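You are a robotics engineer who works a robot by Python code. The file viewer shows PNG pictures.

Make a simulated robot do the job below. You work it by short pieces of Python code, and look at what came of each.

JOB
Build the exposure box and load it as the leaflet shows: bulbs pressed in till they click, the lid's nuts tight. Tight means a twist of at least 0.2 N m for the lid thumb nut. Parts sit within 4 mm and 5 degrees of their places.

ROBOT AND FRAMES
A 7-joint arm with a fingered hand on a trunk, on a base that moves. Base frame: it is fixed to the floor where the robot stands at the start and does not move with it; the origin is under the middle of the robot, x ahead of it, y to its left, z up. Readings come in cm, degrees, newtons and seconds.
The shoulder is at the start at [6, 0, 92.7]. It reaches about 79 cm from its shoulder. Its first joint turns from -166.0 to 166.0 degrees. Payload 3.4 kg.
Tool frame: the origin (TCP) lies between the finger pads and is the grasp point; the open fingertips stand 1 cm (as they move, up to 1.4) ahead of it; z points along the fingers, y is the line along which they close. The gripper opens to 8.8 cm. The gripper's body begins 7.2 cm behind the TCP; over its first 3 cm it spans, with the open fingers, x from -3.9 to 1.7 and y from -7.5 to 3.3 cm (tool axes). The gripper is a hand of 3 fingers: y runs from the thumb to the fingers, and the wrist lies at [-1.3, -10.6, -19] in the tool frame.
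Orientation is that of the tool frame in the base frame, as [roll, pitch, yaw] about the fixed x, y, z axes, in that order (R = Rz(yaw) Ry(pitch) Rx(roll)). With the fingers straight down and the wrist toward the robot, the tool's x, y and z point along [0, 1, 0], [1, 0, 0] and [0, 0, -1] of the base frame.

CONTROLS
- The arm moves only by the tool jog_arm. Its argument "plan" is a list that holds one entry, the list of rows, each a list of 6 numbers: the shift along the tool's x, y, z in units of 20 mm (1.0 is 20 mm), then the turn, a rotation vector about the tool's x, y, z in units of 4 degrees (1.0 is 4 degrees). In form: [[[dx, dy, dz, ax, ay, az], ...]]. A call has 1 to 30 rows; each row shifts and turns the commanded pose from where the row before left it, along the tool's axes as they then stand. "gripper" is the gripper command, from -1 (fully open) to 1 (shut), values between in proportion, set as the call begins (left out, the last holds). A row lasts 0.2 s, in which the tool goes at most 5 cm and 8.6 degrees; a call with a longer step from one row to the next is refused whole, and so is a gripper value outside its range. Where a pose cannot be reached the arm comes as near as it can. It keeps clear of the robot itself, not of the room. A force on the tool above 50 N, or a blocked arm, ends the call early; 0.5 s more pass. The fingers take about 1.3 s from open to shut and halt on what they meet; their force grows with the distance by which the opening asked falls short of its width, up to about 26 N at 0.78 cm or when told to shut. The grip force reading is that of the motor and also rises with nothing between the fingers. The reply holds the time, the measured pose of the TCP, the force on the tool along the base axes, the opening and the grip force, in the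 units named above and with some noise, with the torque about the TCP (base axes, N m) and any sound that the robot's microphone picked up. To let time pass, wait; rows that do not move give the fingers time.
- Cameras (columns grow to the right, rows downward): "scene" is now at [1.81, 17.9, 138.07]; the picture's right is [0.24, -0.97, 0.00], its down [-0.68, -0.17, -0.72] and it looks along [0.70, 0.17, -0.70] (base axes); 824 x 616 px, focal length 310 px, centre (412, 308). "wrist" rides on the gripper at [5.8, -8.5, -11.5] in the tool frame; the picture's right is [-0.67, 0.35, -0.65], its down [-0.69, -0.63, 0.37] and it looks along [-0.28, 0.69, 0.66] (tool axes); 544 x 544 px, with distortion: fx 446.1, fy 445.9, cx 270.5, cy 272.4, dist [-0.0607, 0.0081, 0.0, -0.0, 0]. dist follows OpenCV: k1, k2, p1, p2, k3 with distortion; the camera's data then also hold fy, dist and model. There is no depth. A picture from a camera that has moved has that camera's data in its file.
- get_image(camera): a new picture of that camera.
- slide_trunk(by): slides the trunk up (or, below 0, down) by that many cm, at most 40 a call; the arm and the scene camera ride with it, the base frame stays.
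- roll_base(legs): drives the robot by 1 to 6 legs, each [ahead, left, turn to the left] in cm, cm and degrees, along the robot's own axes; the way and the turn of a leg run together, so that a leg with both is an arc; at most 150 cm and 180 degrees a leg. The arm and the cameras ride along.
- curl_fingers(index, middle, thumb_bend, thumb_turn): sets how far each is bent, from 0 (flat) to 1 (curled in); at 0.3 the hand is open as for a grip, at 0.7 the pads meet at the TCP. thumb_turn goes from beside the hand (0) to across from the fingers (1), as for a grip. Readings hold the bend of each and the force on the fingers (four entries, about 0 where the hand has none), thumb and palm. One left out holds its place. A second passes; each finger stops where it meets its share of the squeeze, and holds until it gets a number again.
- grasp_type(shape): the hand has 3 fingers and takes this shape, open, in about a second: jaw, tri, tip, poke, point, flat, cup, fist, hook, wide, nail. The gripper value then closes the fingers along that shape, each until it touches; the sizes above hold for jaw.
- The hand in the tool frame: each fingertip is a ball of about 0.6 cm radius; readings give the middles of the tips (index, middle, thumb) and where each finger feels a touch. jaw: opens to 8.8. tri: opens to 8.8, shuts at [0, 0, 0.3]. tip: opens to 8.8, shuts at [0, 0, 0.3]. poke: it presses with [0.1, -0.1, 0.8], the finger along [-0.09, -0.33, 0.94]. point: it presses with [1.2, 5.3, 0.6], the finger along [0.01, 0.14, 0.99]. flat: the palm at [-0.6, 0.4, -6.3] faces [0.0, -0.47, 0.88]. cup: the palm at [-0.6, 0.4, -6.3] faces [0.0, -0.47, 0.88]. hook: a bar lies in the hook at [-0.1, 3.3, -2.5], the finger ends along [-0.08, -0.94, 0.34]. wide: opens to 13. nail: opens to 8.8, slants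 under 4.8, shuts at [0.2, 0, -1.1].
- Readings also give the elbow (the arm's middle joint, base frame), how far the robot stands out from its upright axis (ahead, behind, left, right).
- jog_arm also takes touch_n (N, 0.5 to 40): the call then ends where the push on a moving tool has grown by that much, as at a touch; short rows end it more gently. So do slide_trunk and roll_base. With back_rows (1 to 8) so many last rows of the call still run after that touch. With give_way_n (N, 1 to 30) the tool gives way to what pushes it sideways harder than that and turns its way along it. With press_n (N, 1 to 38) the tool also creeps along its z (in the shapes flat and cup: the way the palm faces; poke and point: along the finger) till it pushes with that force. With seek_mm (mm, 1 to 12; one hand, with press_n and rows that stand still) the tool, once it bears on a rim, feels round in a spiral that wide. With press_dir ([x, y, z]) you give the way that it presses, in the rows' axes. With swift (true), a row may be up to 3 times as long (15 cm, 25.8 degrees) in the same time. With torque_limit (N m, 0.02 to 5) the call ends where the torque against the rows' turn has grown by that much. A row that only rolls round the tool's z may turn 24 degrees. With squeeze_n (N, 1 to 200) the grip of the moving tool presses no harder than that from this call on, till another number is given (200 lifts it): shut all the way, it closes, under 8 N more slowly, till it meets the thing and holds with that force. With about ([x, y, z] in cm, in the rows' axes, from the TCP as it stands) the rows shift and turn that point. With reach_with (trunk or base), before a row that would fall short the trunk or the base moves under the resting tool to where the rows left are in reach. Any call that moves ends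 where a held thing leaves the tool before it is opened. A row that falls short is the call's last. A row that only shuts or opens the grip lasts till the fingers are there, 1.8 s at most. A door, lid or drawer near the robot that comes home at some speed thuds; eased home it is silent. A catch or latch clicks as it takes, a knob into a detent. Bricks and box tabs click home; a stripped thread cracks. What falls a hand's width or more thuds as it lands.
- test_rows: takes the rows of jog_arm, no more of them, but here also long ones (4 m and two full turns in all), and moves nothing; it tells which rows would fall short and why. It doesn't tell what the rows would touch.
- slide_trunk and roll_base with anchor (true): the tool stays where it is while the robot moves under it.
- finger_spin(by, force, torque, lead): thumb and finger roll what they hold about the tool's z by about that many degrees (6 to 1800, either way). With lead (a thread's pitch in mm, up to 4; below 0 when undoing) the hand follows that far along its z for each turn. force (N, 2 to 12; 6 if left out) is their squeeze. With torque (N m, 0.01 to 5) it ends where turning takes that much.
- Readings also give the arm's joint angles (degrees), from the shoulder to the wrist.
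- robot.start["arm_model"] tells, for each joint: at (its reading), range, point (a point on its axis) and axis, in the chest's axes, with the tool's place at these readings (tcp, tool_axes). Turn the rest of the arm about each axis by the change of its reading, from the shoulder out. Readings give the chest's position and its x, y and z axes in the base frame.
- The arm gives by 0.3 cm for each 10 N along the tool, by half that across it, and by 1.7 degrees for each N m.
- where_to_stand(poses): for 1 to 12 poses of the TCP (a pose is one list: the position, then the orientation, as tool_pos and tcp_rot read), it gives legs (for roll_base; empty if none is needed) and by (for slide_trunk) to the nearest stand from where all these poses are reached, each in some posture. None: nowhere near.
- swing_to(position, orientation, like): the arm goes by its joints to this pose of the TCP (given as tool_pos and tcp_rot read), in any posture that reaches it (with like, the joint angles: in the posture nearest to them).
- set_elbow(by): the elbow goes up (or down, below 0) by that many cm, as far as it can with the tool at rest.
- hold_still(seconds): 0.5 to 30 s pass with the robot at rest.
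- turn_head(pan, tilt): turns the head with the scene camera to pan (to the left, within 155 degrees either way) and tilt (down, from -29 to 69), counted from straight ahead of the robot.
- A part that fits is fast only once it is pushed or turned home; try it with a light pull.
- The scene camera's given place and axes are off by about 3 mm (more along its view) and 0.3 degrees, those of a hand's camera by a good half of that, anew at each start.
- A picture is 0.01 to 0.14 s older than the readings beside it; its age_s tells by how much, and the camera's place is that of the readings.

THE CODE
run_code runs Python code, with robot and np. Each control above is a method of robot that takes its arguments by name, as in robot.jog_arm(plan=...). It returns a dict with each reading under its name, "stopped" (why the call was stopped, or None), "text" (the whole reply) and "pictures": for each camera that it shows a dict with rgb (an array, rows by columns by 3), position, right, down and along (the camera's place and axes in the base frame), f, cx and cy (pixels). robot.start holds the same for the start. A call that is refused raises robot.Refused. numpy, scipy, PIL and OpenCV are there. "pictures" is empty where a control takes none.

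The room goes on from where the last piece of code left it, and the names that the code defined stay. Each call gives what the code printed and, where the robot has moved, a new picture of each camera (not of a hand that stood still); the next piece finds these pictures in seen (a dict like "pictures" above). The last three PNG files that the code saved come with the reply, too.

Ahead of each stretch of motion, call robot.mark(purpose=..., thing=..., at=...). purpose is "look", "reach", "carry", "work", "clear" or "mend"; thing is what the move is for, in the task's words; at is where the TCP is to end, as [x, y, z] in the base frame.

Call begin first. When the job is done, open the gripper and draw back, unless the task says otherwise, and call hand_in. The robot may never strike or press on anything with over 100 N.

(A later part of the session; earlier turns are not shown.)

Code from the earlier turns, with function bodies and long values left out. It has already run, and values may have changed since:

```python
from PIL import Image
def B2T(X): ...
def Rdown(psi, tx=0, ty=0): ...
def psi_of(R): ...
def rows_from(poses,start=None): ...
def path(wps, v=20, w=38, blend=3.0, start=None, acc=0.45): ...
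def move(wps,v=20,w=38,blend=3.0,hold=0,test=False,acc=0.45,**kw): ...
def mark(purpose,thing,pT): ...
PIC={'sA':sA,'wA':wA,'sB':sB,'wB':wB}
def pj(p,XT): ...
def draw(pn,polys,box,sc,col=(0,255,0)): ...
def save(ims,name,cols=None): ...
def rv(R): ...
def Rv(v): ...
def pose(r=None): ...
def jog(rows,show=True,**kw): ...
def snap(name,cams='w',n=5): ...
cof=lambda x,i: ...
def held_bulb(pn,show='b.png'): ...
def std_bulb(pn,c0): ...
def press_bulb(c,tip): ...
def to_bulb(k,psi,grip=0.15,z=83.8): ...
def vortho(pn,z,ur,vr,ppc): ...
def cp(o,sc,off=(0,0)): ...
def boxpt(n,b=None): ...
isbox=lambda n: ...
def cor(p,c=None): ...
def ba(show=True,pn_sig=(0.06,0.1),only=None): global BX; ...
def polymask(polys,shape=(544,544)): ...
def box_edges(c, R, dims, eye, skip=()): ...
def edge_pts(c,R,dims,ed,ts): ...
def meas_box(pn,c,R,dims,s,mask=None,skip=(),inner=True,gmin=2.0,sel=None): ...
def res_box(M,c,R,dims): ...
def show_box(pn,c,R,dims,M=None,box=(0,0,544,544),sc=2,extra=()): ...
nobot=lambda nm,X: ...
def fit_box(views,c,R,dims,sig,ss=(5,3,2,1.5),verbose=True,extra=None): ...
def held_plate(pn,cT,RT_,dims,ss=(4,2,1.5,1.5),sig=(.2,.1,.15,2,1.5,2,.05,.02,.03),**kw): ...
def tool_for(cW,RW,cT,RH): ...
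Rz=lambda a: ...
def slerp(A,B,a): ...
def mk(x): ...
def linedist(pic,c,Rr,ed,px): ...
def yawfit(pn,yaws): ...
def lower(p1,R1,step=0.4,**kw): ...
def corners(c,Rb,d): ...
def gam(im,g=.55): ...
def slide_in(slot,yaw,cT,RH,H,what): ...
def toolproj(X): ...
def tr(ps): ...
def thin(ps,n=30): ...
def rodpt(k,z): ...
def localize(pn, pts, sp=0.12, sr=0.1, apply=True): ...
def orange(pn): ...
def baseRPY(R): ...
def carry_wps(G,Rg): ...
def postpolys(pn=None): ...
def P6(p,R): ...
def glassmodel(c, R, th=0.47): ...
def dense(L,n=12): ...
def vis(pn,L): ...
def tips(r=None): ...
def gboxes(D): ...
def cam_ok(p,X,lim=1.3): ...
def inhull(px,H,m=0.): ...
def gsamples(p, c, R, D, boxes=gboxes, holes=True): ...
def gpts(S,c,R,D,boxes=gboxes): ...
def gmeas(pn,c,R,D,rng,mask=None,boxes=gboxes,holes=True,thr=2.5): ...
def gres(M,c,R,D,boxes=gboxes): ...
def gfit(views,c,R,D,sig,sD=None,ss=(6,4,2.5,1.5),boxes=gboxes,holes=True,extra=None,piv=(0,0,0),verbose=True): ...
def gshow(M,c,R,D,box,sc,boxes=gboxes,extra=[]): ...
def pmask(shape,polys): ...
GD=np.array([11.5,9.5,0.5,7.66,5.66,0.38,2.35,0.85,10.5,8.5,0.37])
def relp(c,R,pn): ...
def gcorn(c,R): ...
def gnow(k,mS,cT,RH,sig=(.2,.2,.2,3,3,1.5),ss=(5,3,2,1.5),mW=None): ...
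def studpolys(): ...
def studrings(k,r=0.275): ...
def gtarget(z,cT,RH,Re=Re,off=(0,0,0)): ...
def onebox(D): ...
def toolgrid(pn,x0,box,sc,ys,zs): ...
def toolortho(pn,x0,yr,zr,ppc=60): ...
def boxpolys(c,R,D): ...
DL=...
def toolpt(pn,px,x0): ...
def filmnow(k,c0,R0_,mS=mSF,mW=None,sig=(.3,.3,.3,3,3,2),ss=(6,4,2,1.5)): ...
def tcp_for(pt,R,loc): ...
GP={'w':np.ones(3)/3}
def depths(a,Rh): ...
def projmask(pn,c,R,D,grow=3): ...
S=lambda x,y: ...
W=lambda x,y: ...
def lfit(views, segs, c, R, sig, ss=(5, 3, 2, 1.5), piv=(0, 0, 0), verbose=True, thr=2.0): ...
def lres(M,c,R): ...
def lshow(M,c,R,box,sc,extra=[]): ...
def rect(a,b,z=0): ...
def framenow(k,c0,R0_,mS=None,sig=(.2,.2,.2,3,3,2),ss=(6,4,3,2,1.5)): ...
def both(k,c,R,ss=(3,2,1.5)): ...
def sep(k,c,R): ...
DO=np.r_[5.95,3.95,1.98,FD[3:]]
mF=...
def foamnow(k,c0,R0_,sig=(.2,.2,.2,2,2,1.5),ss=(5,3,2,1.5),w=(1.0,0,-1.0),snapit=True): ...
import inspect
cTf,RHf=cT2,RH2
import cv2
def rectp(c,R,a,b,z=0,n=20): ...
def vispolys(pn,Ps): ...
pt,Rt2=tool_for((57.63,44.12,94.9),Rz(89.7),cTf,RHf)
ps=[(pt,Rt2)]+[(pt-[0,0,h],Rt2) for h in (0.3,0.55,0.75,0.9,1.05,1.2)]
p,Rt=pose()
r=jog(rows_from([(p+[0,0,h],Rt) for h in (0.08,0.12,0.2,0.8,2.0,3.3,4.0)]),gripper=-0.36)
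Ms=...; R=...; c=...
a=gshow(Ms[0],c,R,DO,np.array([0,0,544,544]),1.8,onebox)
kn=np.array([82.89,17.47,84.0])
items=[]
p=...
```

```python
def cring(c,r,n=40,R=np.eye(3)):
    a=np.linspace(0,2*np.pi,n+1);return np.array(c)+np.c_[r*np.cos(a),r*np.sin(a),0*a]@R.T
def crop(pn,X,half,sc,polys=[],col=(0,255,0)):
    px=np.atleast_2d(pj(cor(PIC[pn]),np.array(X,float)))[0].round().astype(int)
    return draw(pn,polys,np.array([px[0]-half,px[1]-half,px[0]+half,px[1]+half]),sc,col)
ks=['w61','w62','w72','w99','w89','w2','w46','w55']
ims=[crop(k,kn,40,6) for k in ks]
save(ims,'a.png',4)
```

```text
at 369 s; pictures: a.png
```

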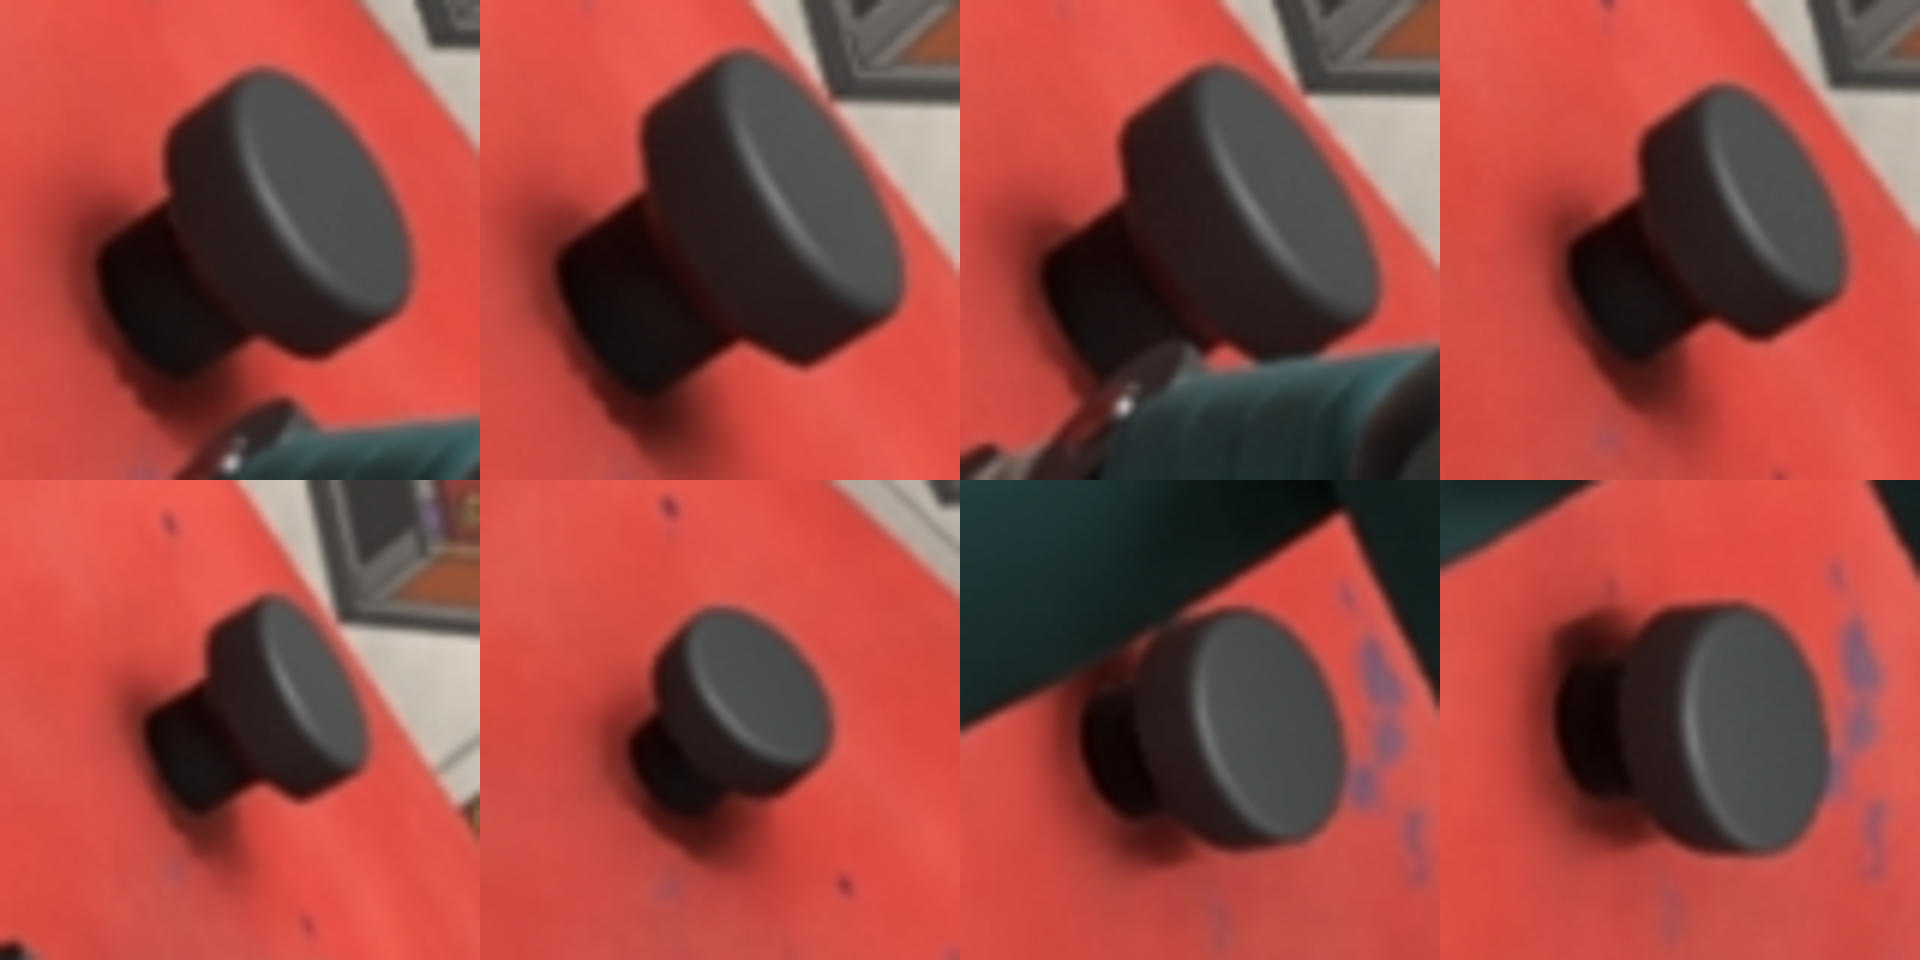

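```python
from scipy.spatial import ConvexHull
from scipy.optimize import least_squares
from scipy.ndimage import map_coordinates,gaussian_filter1d
def cylsil(pn,c,r,z0,z1,R=np.eye(3),n=72):
    p=cor(PIC[pn]);P=np.r_[cring(np.array(c)+R@[0,0,z0],r,n,R)[:-1],cring(np.array(c)+R@[0,0,z1],r,n,R)[:-1]];px=pj(p,P);H=ConvexHull(px);return H.equations,px[H.vertices]
def sdist(eq,E): return (E@eq[:,:2].T+eq[:,2]).max(1)
def siledges(pn,poly,rng,feat,step=1.5,thr=6):
    # walk the hull polygon, search along outward normal for the strongest rise of feat (outside higher)
    P=np.r_[poly,poly[:1]];s=np.r_[0,np.cumsum(np.linalg.norm(np.diff(P,axis=0),axis=1))];t=np.arange(0,s[-1],step)
    f=lambda t:np.c_[np.interp(t%s[-1],s,P[:,0]),np.interp(t%s[-1],s,P[:,1])]
    a=f(t);d=f(t+1)-f(t-1);d/=np.linalg.norm(d,axis=1,keepdims=True);n=np.c_[d[:,1],-d[:,0]];n*=np.sign(((a-poly.mean(0))*n).sum(1))[:,None]
    ds=np.arange(-rng-1.5,rng+1.51,.25);Q=a[:,None]+ds[None,:,None]*n[:,None]
    g=gaussian_filter1d(map_coordinates(feat,[Q[...,1],Q[...,0]],order=1,mode='nearest'),2,axis=1,order=1,mode='nearest')*4;g[:,abs(ds)>rng]=0
    k=g.argmax(1).clip(1,len(ds)-2);i=np.arange(len(k));y0,y1,y2=g[i,k-1],g[i,k],g[i,k+1];dd=ds[k]+.25*np.clip(.5*(y0-y2)/(y0-2*y1+y2-1e-9),-1,1);ok=(y1>thr)&(abs(dd)<rng-.2)
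    return (a+dd[:,None]*n)[ok]
x=np.array([82.89,17.47,1.55,84.3,85.4,0.95])
vs=['w61','w62','w99','w89','w2','w46','w55']
for rng in (5,3,2):
    Es=[]
    for k in vs:
        ft=cor(PIC[k])['rgb'][...,0].astype(float);eq,po=cylsil(k,(x[0],x[1],0),x[2],x[3],x[4]);eq2,po2=cylsil(k,(x[0],x[1],0),x[5],82.68,x[3])
        E1=siledges(k,po,rng,ft,thr=20);E2=siledges(k,po2,rng,ft,thr=20);E1=E1[sdist(eq2,E1)>2];E2=E2[sdist(eq,E2)>2];Es.append((E1,E2))
    def f(x):
        o=[]
        for k,(E1,E2) in zip(vs,Es):
            o+= [sdist(cylsil(k,(x[0],x[1],0),x[2],x[3],x[4])[0],E1),sdist(cylsil(k,(x[0],x[1],0),x[5],82.68,x[3])[0],E2)]
        return np.concatenate(o)
    so=least_squares(f,x,loss='cauchy',f_scale=.7);x=so.x;print(x,np.median(abs(so.fun)),len(so.fun))
KN=x.copy()
ims=[crop(k,kn,40,6,[cring((x[0],x[1],x[3]),x[2]),cring((x[0],x[1],x[4]),x[2]),cring((x[0],x[1],82.68),x[5])]) for k in ks]
save(ims,'a.png',4);print(DL)
```

```text
[82.82 17.48  1.46 84.18 85.15  0.88] 0.5331563257064715 602
[82.81 17.48  1.47 84.19 85.1   0.88] 0.4101215399682303 558
[82.81 17.48  1.47 84.19 85.1   0.88] 0.3766526148201592 538
[12.   10.03  0.94  0.    0.    0.    0.    0.    0.    0.    0.  ]
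at 369 s; pictures: a.png
```

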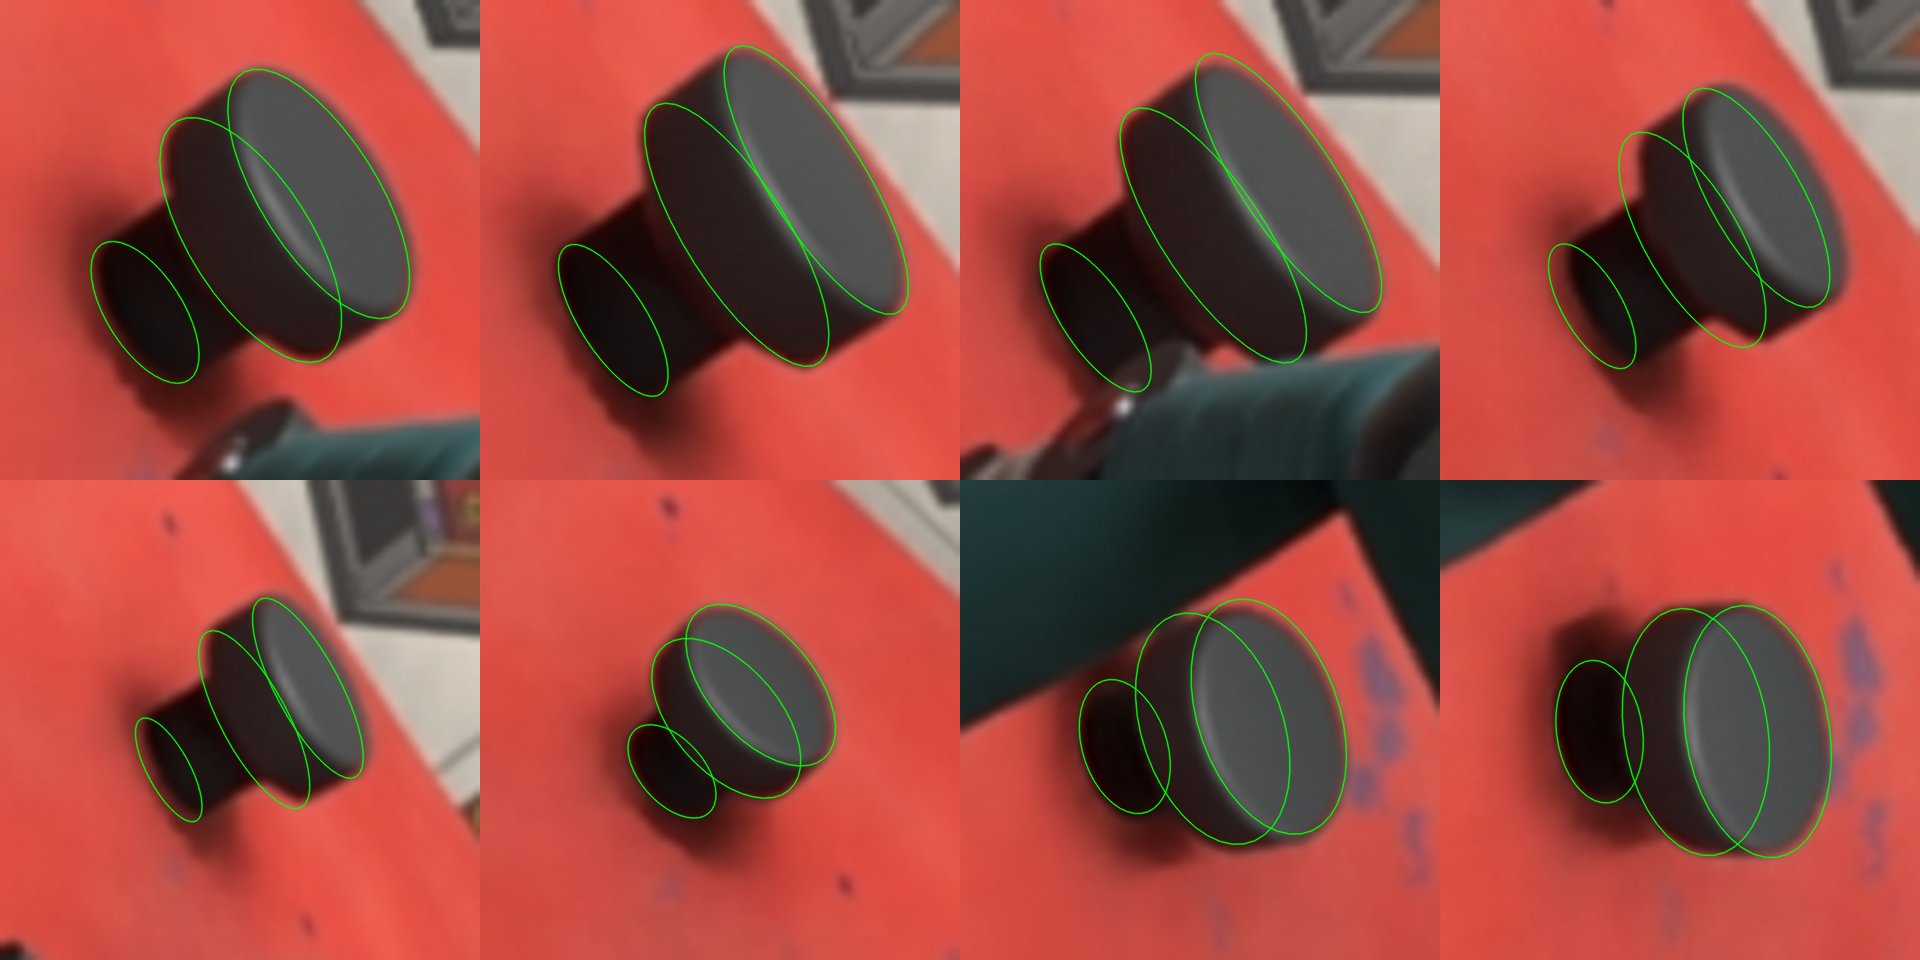

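```python
p0,R0=pose();Rg=Rdown(0,0,0)
ph=np.array([82.82,17.58,87.6])
wps=[(np.array([63,38.5,99.0]),slerp(R0,Rg,.3) if True else None),(np.array([75,25.5,97.5]),Rg),(ph+[0,0,2.5],Rg),(ph,Rg)]
ps=path(wps,20,38,4);print(len(ps),tr(ps),tr([(np.array([82.82,17.58,84.2]),Rg)]))
mark('reach','lid',ph)
r=jog(rows_from(ps),gripper=0.12)
snap('112','ws',3)
print(r['fingertips'])
```

```text
13 every row is in reach every row is in reach
t=372.6 p=[82.98 17.64 87.64] psi=0.1 z=[0.002, 0.0, -1.0] F=[ 0.2 -0.6 -0.2] T=[ 0.03 -0.06  0.03] w=5.82 gf=0.1 ff=[0.2, 0.0, 0.1, 0.0, 0.1, 0.0] q=[31, 54, 4, 48, 20, 47, -40]  
   joints allow a turn about the tool's z of: [80.0, -20.0]
   est [82.93 17.67 87.61] psi 0.08 innov [0.18 0.14 0.01] [-0.07 -0.08 -0.13]
[[0.41, 3.37, 0.37], [-0.95, 3.48, 0.33], [0.05, -3.47, 0.28]]
at 373 s; pictures: scene, wrist
```

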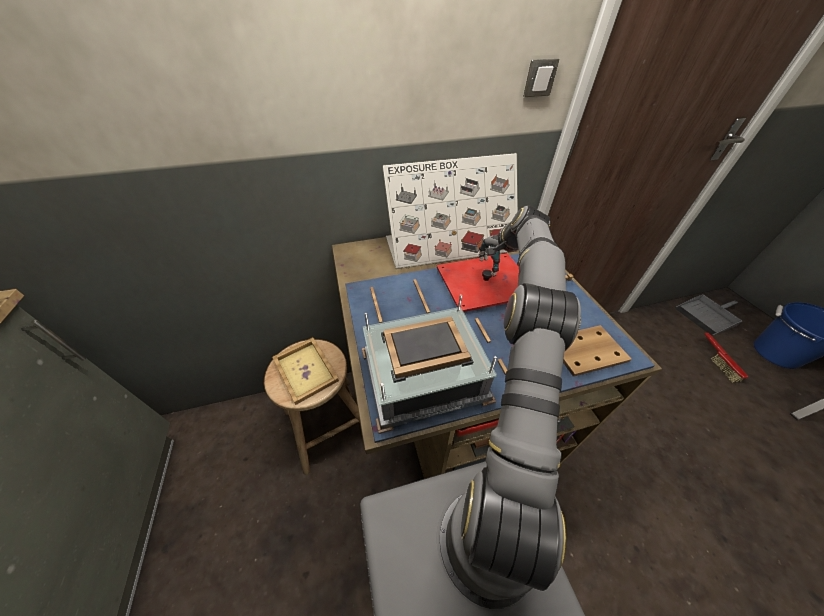

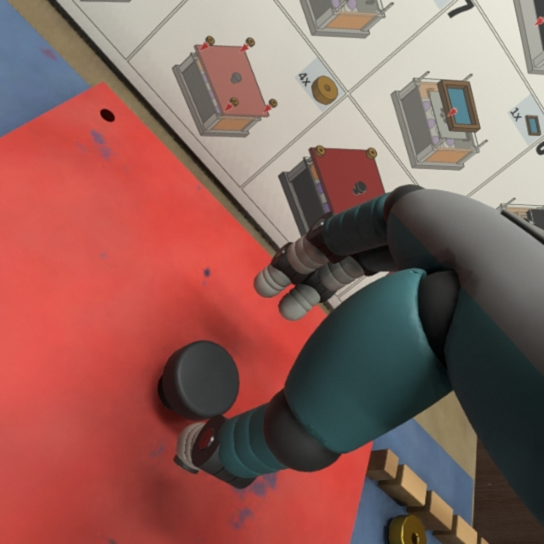

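```python
def knobfit(pn,c,mask=None,rngs=(7,4,2),free_z=False):
    x=np.array([c[0],c[1],0.0,1.49]);ft=cor(PIC[pn])['rgb'][...,0].astype(float);z0=c[2]+1.51;z1=c[2]+2.44
    for rng in rngs:
        eq,po=cylsil(pn,(x[0],x[1],x[2]),x[3],z0,z1);eq2,_=cylsil(pn,(x[0],x[1],x[2]),0.9,c[2],z0)
        E=siledges(pn,po,rng,ft,thr=12);E=E[sdist(eq2,E)>2]
        if mask is not None: E=E[mask[E[:,1].astype(int).clip(0,543),E[:,0].astype(int).clip(0,543)]==0]
        so=least_squares(lambda y:np.r_[sdist(cylsil(pn,y[:3],y[3],z0,z1)[0],E),y[2]/(0.3 if free_z else .01),(y[3]-1.49)/.01],x,loss='cauchy',f_scale=.7);x=so.x
    print('knob',x,len(E),np.median(abs(so.fun)));return x
xk=knobfit('w112',(82.82,17.48,82.68))
xk2=knobfit('w112',(82.82,17.48,82.68),free_z=True)
mL=pmask((544,544),[[(245,262),(385,180),(544,200),(544,544),(470,544),(440,420),(340,480),(255,500),(165,480),(168,420),(262,395),(275,330)]])
DLh=DL.copy();DLh[8:11]=[10.49,8.5,0.36]
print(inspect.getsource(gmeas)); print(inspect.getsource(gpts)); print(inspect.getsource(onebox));print(GD)
```

```text
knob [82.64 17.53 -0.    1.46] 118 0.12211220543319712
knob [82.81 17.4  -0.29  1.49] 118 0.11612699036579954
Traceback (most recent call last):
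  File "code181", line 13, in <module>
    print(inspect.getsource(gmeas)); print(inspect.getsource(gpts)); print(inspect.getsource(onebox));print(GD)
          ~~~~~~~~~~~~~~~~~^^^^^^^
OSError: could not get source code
at 373 s; pictures: none, as the robot has not moved
```

```python
print(GD,DL)
def holeedges(pn,c,R,r=0.36,rng=4):
    p=cor(PIC[pn]);po=pj(p,cring(c,r,36,R)[:-1]);ft=-0.0+p['rgb'][...,0].astype(float)
    return siledges(pn,po,rng,ft,step=0.8,thr=12)
def lidfit(pn,c,R,sig,mask,rngs=(8,4,2.5,1.5),knob=True,holes=((1,-1),(-1,-1)),hr=0.36,verbose=True,piv=(0,0,1.6),kr=1.48):
    # c: centre of lid top, R: x along long side (v), y = -u
    c0=np.array(c,float);R0=R.copy();sg=np.array(sig,float);x=np.zeros(6);p=cor(PIC[pn]);ft=p['rgb'][...,0].astype(float);piv=np.array(piv)
    red=ft-p['rgb'][...,1].astype(float)
    def mk(x): Rn=R0@Rv(x[3:6]);return c0+R0@(x[:3]+piv)-Rn@piv,Rn
    inm=lambda E:(E[:,0]>3)&(E[:,0]<540)&(E[:,1]>3)&(E[:,1]<540)&(mask[E[:,1].astype(int).clip(0,543),E[:,0].astype(int).clip(0,543)]==0)
    for rng in rngs:
        c,R=mk(x);XL=[];NN=[];EE=[]
        for A,B in rect(LA,LB):
            A=np.array(A,float);B=np.array(B,float);s=np.linspace(.02,.98,120)[:,None];X=A+s*(B-A);t=(B-A)/np.linalg.norm(B-A);o=np.array([t[1],-t[0],0]);o*=np.sign(o@A)
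            if (B2T(p['position'])-(c+R@A))@(R@o)>0: continue
            X=X[cam_ok(p,c+X@R.T)]
            if len(X)<3: continue
            a=pj(p,c+X@R.T);tt_=pj(p,c+(X+.02*t)@R.T)-a;tt_/=np.linalg.norm(tt_,axis=1,keepdims=True);n=np.c_[tt_[:,1],-tt_[:,0]];n*=np.sign(((pj(p,c+(X+.05*o)@R.T)-a)*n).sum(1))[:,None]
            ok=inm(a);X,a,n=X[ok],a[ok],n[ok]
            if len(X)<3: continue
            ds=np.arange(-rng-1.5,rng+1.51,.25);Q=a[:,None]+ds[None,:,None]*n[:,None]
            g=-gaussian_filter1d(map_coordinates(red,[Q[...,1],Q[...,0]],order=1,mode='nearest'),2,axis=1,order=1,mode='nearest')*4;g[:,abs(ds)>rng]=0
            k=g.argmax(1).clip(1,len(ds)-2);i=np.arange(len(k));y0,y1,y2=g[i,k-1],g[i,k],g[i,k+1];dd=ds[k]+.25*np.clip(.5*(y0-y2)/(y0-2*y1+y2-1e-9),-1,1);ok=(y1>10)&(abs(dd)<rng-.2)
            XL.append(X[ok]);NN.append(n[ok]);EE.append((a+dd[:,None]*n)[ok])
        XL,NN,EE=map(np.concatenate,(XL,NN,EE))
        HE=[]
        for h in holes:
            hl=np.array([h[0]*10.49,h[1]*8.5,0]);
            if not cam_ok(p,(c+R@hl)[None])[0]: continue
            E=holeedges(pn,c+R@hl,R,hr,min(rng,3.5));E=E[inm(E)] if len(E) else E
            if len(E)>8: HE.append((hl,E))
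        KE=np.zeros((0,2))
        if knob:
            eq,po=cylsil(pn,c,kr,1.51,2.44,R);eq2,_=cylsil(pn,c,0.9,0,1.51,R);KE=siledges(pn,po,rng,ft,thr=12);KE=KE[(sdist(eq2,KE)>2)&inm(KE)]
        def parts(x):
            c,R=mk(x);o=[((pj(p,c+XL@R.T)-EE)*NN).sum(1)]
            for hl,E in HE: o.append(sdist(cylsil(pn,c+R@hl,hr,0,0.0001,R,36)[0],E))
            if len(KE): o.append(sdist(cylsil(pn,c,kr,1.51,2.44,R)[0],KE))
            return o
        rob=lambda e:np.sign(e)*1.2*np.sqrt(np.log1p((e/1.2)**2))
        so=least_squares(lambda z:np.r_[rob(np.concatenate(parts(z*sg))/max(.5,rng/3))/3,z],x/sg);x=so.x*sg
    c,R=mk(x);sd=np.sqrt(np.diag(np.linalg.inv(so.jac.T@so.jac)))*sg
    if verbose: print('lid c',c,'yaw %.2f'%np.degrees(np.arctan2(R[1,0],R[0,0])),'n',R[:,2].round(3).tolist(),[(len(e),round(float(np.median(e)),2),round(float(np.median(abs(e))),2)) for e in parts(x)],'sd',sd)
    return c,R,np.r_[EE,KE,np.concatenate([E for _,E in HE]+[np.zeros((0,2))])]
def lidshow(pn,c,R,E,box=(0,0,544,544),sc=1.8):
    box=np.array(box);Ps=rectp(c,R,LA,LB)+[cring(c+R@[a*10.49,b*8.5,0],.36,24,R) for a in(1,-1) for b in (1,-1)]+[cring(c+R@[0,0,z],1.48,40,R) for z in (1.51,2.44)]
    im=draw(pn,vispolys(pn,Ps),box,sc,(255,255,0))
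    for e in (E+.5-box[:2])*sc-.5: cv2.circle(im,tuple(e.round().astype(int).tolist()),1,(0,255,0),-1)
    return im
LA,LB=12.0,10.0
print(rect(1,2))
cl,Rl,E=lidfit('w112',(82.72,17.48,82.55),Rz(89.77),(.3,.3,.3,.3,.3,.7),mL)
save([lidshow('w112',cl,Rl,E),lidshow('w112',cl,Rl,E,(60,60,160,160),9)],'a.png')
```

```text
[11.5   9.5   0.5   7.66  5.66  0.38  2.35  0.85 10.5   8.5   0.37] [12.   10.03  0.94  0.    0.    0.    0.    0.    0.    0.    0.  ]
[((1, 2, 0), (1, -2, 0)), ((1, -2, 0), (-1, -2, 0)), ((-1, -2, 0), (-1, 2, 0)), ((-1, 2, 0), (1, 2, 0))]
lid c [82.69 17.48 82.58] yaw 89.60 n [-0.005, 0.001, 1.0] [(126, -0.0, 0.07), (53, 0.0, 0.1), (91, -0.1, 0.15)] sd [0.01 0.02 0.02 0.13 0.08 0.11]
at 373 s; pictures: a.png
```

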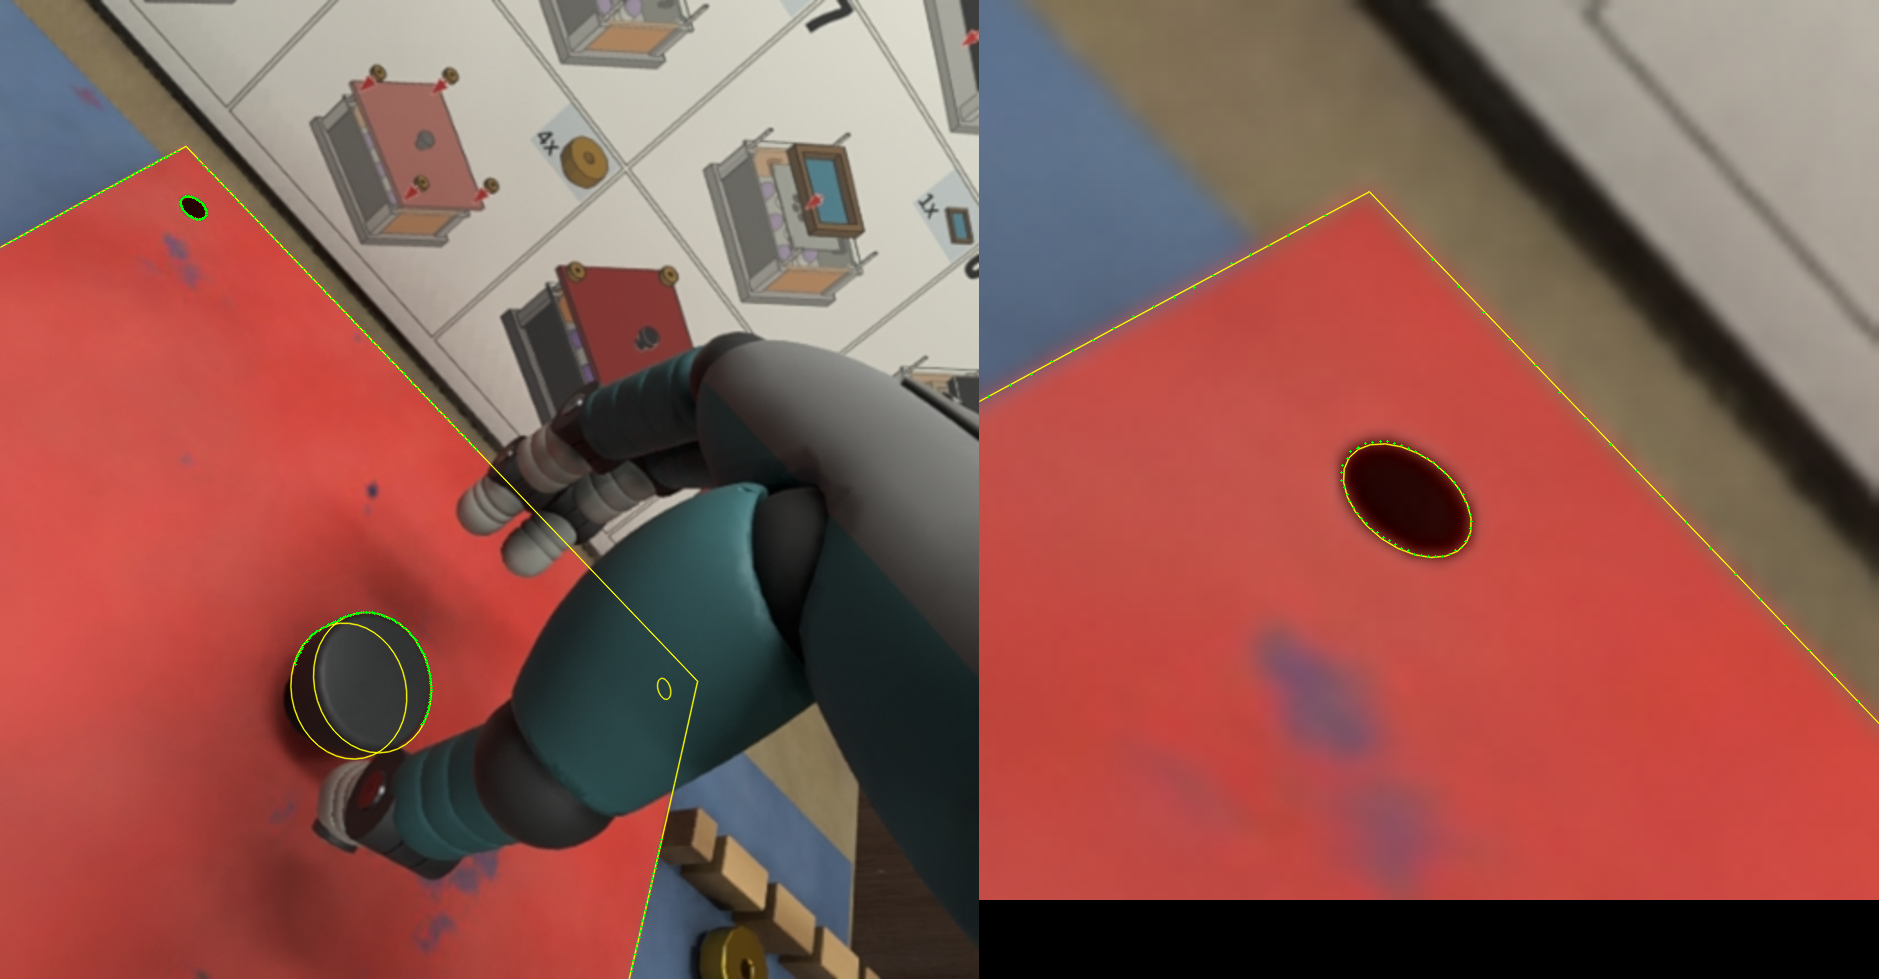

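```python
pg=np.array([82.70,17.58,84.2]);Rg=Rdown(0,0,0)
mark('reach','lid',pg)
r=move([(pg,Rg)],v=8,acc=.3,touch_n=3)
if not r['stopped']:
    r=jog([[0]*6]*4,gripper=1,squeeze_n=16)
print(r['fingertips'],r['touch'])
snap('113','ws',3)
```

```text
t=374.5 p=[82.73 17.56 84.3 ] psi=0.1 z=[0.002, 0.0, -1.0] F=[ 0.3 -0.5 -0.4] T=[ 0.01 -0.01 -0.02] w=5.82 gf=0.1 ff=[0.1, 0.0, 0.1, 0.0, 0.0, 0.0] q=[32, 55, 5, 52, 21, 42, -43]  
   joints allow a turn about the tool's z of: [80.0, -20.0]
   est [82.71 17.57 84.23] psi 0.03 innov [ 0.02 -0.02  0.07] [-0.17 -0.07 -0.08]
t=377.0 p=[82.83 17.57 84.16] psi=0.1 z=[0.002, 0.0, -1.0] F=[-1.1  0.3  0.1] T=[ 0.02  0.   -0.02] w=1.79 gf=16.3 ff=[9.9, 4.8, 0.0, 0.0, 15.9, 0.0] q=[32, 55, 5, 52, 21, 42, -43]  
   mean force: [0.11, 0.09, 0.15] | touch: [[0.38, 1.19, -0.4], [-0.86, 0.86, 0.17], [0.0, -1.42, -0.33]] | joints allow a turn about the tool's z of: [80.0, -20.0]
   est [82.73 17.58 84.2 ] psi 0.06 innov [ 0.07  0.04 -0.1 ] [-0.01 -0.05 -0.09]
[[0.52, 1.0, 0.25], [-0.92, 1.2, 0.37], [0.13, -1.4, 0.09]] [[0.38, 1.19, -0.4], [-0.86, 0.86, 0.17], [0.0, -1.42, -0.33]]
at 377 s; pictures: scene, wrist
```

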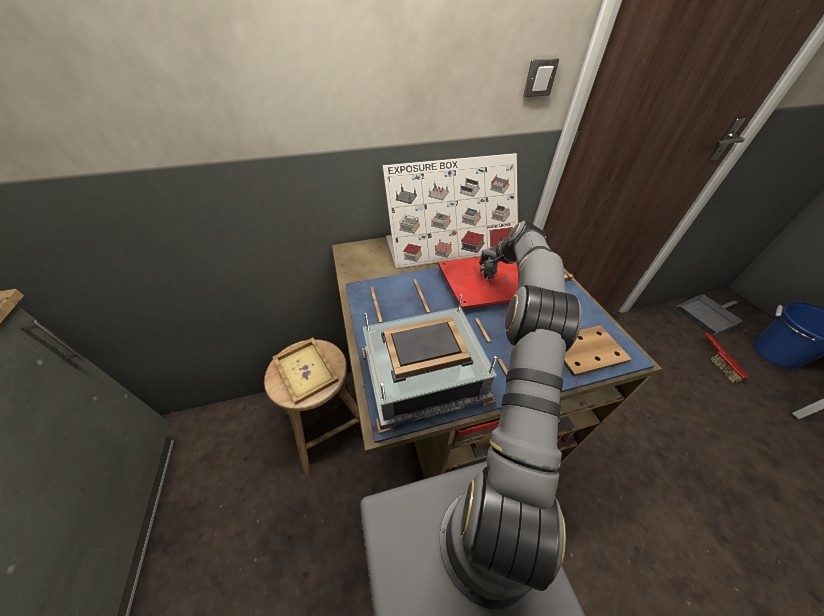

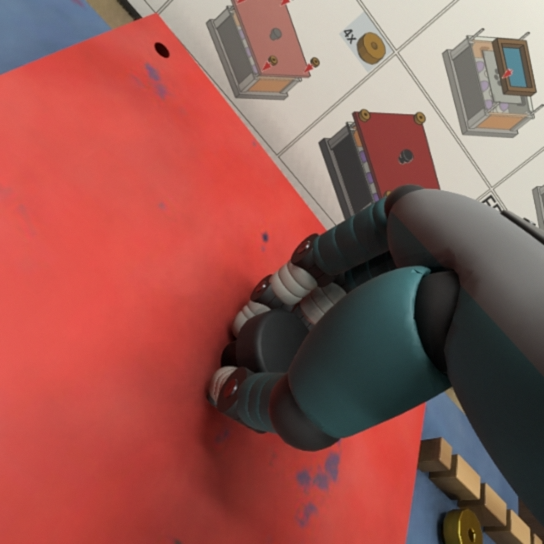

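```python
mL2=pmask((544,544),[[(222,325),(250,275),(300,228),(385,180),(544,200),(544,544),(478,544),(440,405),(340,455),(240,440),(200,400),(210,350)]])
def lidnow(k,c,R,sig=(.3,.3,.5,3,3,2),snapit=True,rngs=(14,8,4,2.5,1.5)):
    if snapit: snap(k,'ws',3)
    c,R,E=lidfit('w'+k,c,R,sig,mL2,rngs=rngs,knob=False)
    cT,RH=relp(c,R,'w'+k);print('   in hand',cT,'knob',cT+RH@[0,0,1.5],'normal',RH[:,2].round(4).tolist(),'long',RH[:,0].round(4).tolist());return c,R,cT,RH,E
c,R,cT,RH,E=lidnow('113',cl+[0,0,0.3],Rl,snapit=False)
save([lidshow('w113',c,R,E),lidshow('w113',c,R,E,(110,0,210,100),9)],'a.png')
```

```text
lid c [82.75 17.24 83.19] yaw 89.38 n [0.001, -0.072, 0.997] [(154, 0.05, 0.09), (57, -0.03, 0.12)] sd [0.04 0.09 0.03 0.27 0.19 0.19]
   in hand [-0.34  0.02  1.01] knob [-0.45  0.02 -0.48] normal [-0.0731, 0.0018, -0.9973] long [0.9973, 0.0118, -0.0731]
at 377 s; pictures: a.png
```

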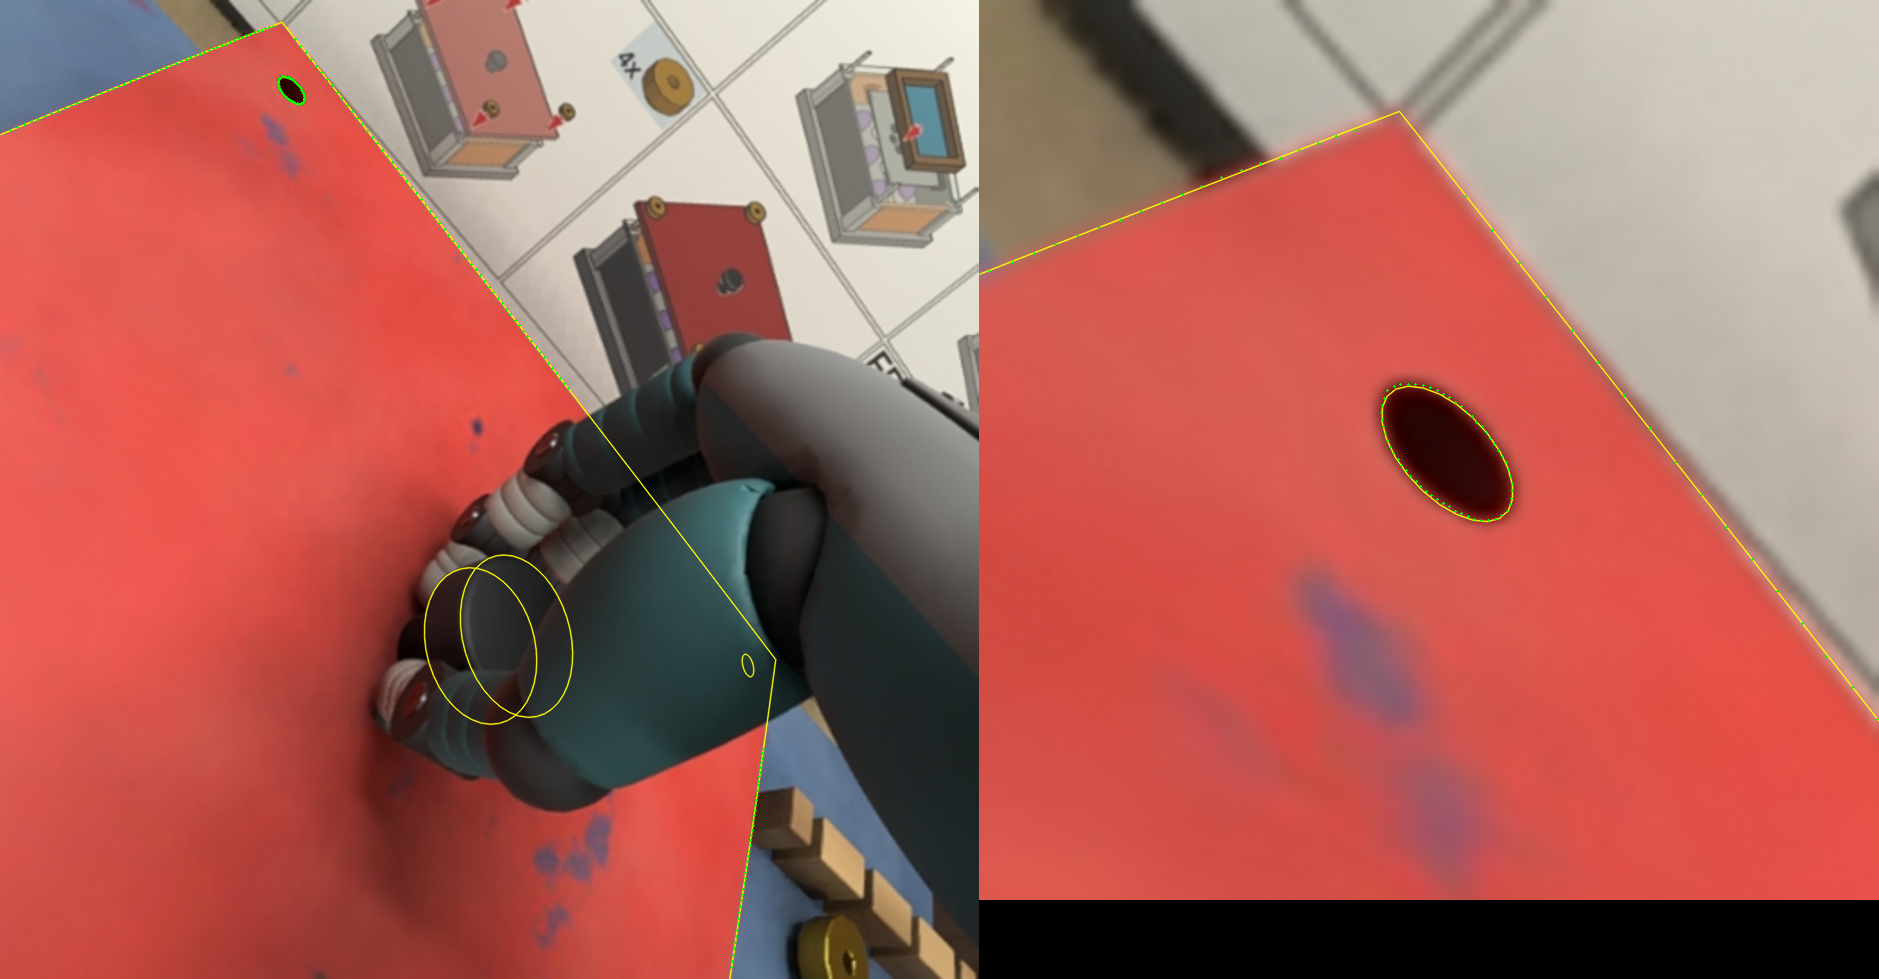

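```python
p0,R0=pose();mark('carry','lid',p0+[-1,0,7])
r=jog(rows_from([(p0+[-h*h/49,0,h],R0) for h in np.cumsum([0.15,0.45,0.9,1.4,1.7,1.4,0.7,0.3])])+[[0]*6]*2)
p,Rt=pose()
c,R,cT,RH,E=lidnow('114',p+Rt@cT,Rt@RH,sig=(.4,.4,.5,5,5,3),rngs=(20,14,8,4,2.5,1.5))
print(r['fingertips'],r['touch'])
save([lidshow('w114',c,R,E)],'a.png')
```

```text
t=379.1 p=[81.75 17.54 91.21] psi=0.1 z=[0.002, 0.0, -1.0] F=[ 0.3 -0.8 -1.9] T=[ 0.01  0.04 -0.02] w=1.60 gf=15.6 ff=[13.0, 6.0, 0.0, 0.1, 14.6, 0.0] q=[32, 49, 4, 50, 20, 50, -39]  
   mean force: [-0.16, 0.03, -2.84] | touch: [[0.67, 1.23, -0.08], [-0.69, 1.0, 0.04], [0.09, -1.41, -0.24]] | joints allow a turn about the tool's z of: [80.0, -20.0]
   est [81.75 17.58 91.2 ] psi 0.06 innov [ 0.06 -0.01  0.02] [ 0.01 -0.   -0.03]
lid c [81.79 17.3  90.14] yaw 90.90 n [0.023, -0.088, 0.996] [(153, 0.02, 0.08), (58, -0.0, 0.08)] sd [0.04 0.09 0.03 0.28 0.19 0.19]
   in hand [-0.28  0.05  1.06] knob [-0.42  0.08 -0.43] normal [-0.0892, 0.024, -0.9957] long [0.9959, -0.0144, -0.0895]
[[0.56, 0.98, 0.24], [-0.92, 1.2, 0.37], [0.13, -1.37, 0.19]] [[0.67, 1.23, -0.08], [-0.69, 1.0, 0.04], [0.09, -1.41, -0.24]]
at 379 s; pictures: scene, wrist, a.png
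```

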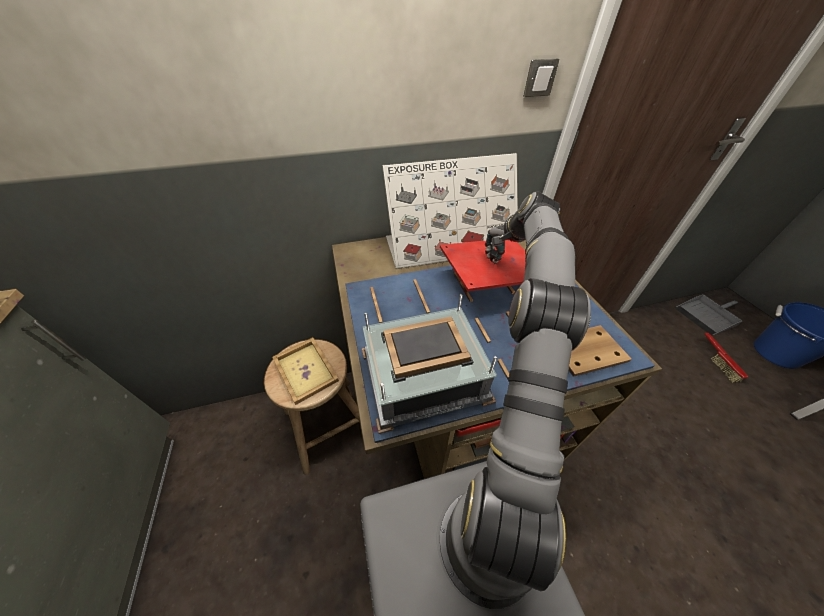

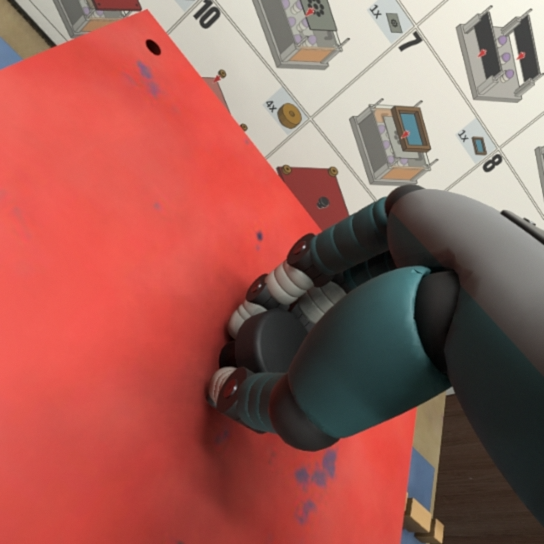

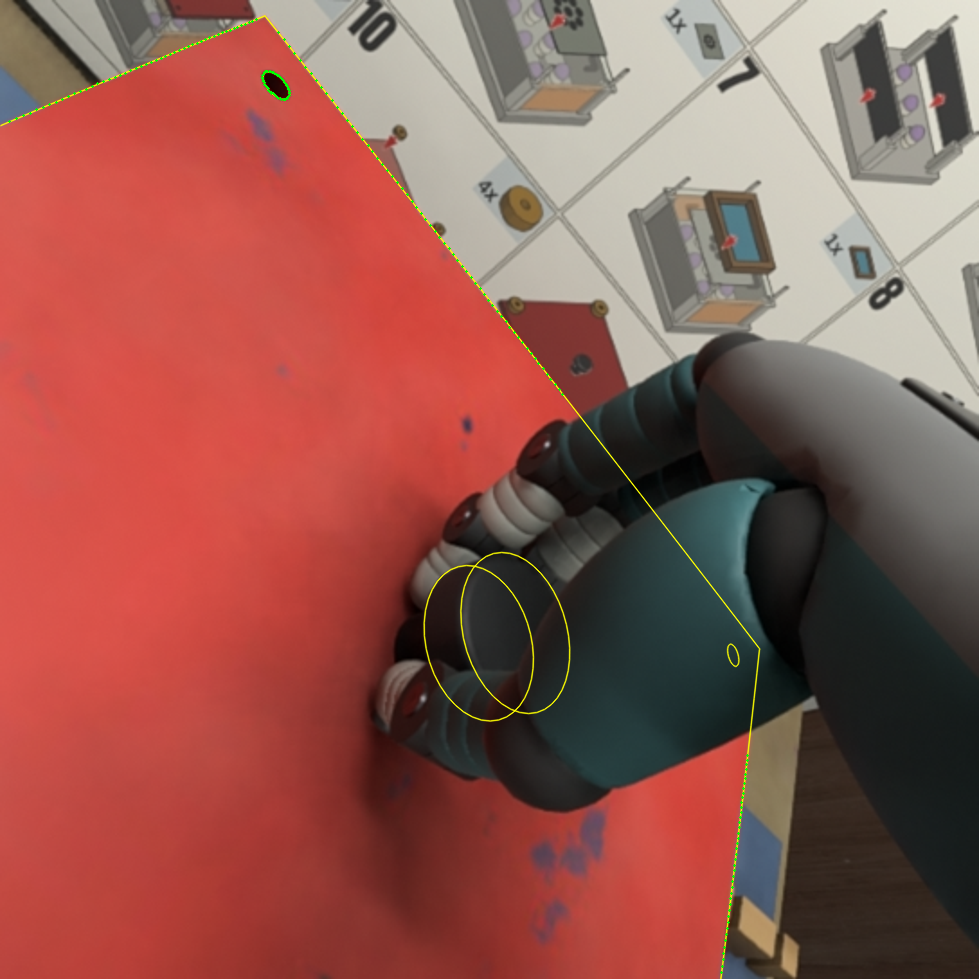

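```python
cB=np.array([57.60,44.045]);RB=Rz(89.87)
pt,Rt2=tool_for((cB[0],cB[1],97.8),RB,cT,RH);print(pt,psi_of(Rt2),Rt2[:,2])
p0,R0=pose()
wps=[(np.array([80.3,19.2,99.6]),Rt2),(np.array([pt[0]+2,pt[1]-2,99.6]),Rt2),(pt,Rt2)]
ps=path(wps,12,20,3,acc=0.8);print(len(ps),tr(ps))
pt3,_=tool_for((cB[0],cB[1],93.6),RB,cT,RH);print(tr([(pt,Rt2),(pt3,Rt2)]))
mark('carry','lid',pt)
r=jog(rows_from(ps)+[[0]*6]*2)
p,Rt=pose()
c,R,cT,RH,E=lidnow('115',p+Rt@cT,Rt@RH,sig=(.4,.4,.5,5,5,3),rngs=(20,14,8,4,2.5,1.5))
print(r['fingertips'],r['touch'])
save([lidshow('w115',c,R,E)],'a.png')
```

```text
[57.54 44.42 98.83] -0.9541909337535901 [ 0.02 -0.09 -1.  ]
22 every row is in reach
every row is in reach
t=384.9 p=[57.46 44.51 98.73] psi=-0.8 z=[0.025, -0.088, -0.996] F=[ 1.  -0.2 -2.5] T=[ 0.04 -0.01 -0.03] w=1.67 gf=16.0 ff=[12.7, 5.9, 0.1, 0.0, 16.7, 0.0] q=[17, -31, 16, 133, 7, 39, -6]  
   mean force: [-0.1, 0.12, -3.3] | touch: [[0.45, 1.03, 0.01], [-0.67, 0.88, 0.13], [0.06, -1.41, -0.25]] | joints allow a turn about the tool's z of: [10.0, -180.0]
   est [57.5  44.47 98.8 ] psi -0.90 innov [-0.07  0.08 -0.06] [-0.08  0.13 -0.09]
lid c [57.49 44.05 97.8 ] yaw 86.14 n [0.003, -0.015, 1.0] [(157, 0.0, 0.05), (55, -0.06, 0.1)] sd [0.04 0.09 0.03 0.27 0.19 0.17]
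   in hand [-0.33 -0.02  1.04] knob [-0.49  0.02 -0.46] normal [-0.1025, 0.0283, -0.9943] long [0.9935, 0.0521, -0.1009]
[[0.46, 0.98, 0.19], [-0.87, 1.08, 0.21], [0.13, -1.38, 0.14]] [[0.45, 1.03, 0.01], [-0.67, 0.88, 0.13], [0.06, -1.41, -0.25]]
at 385 s; pictures: scene, wrist, a.png
```

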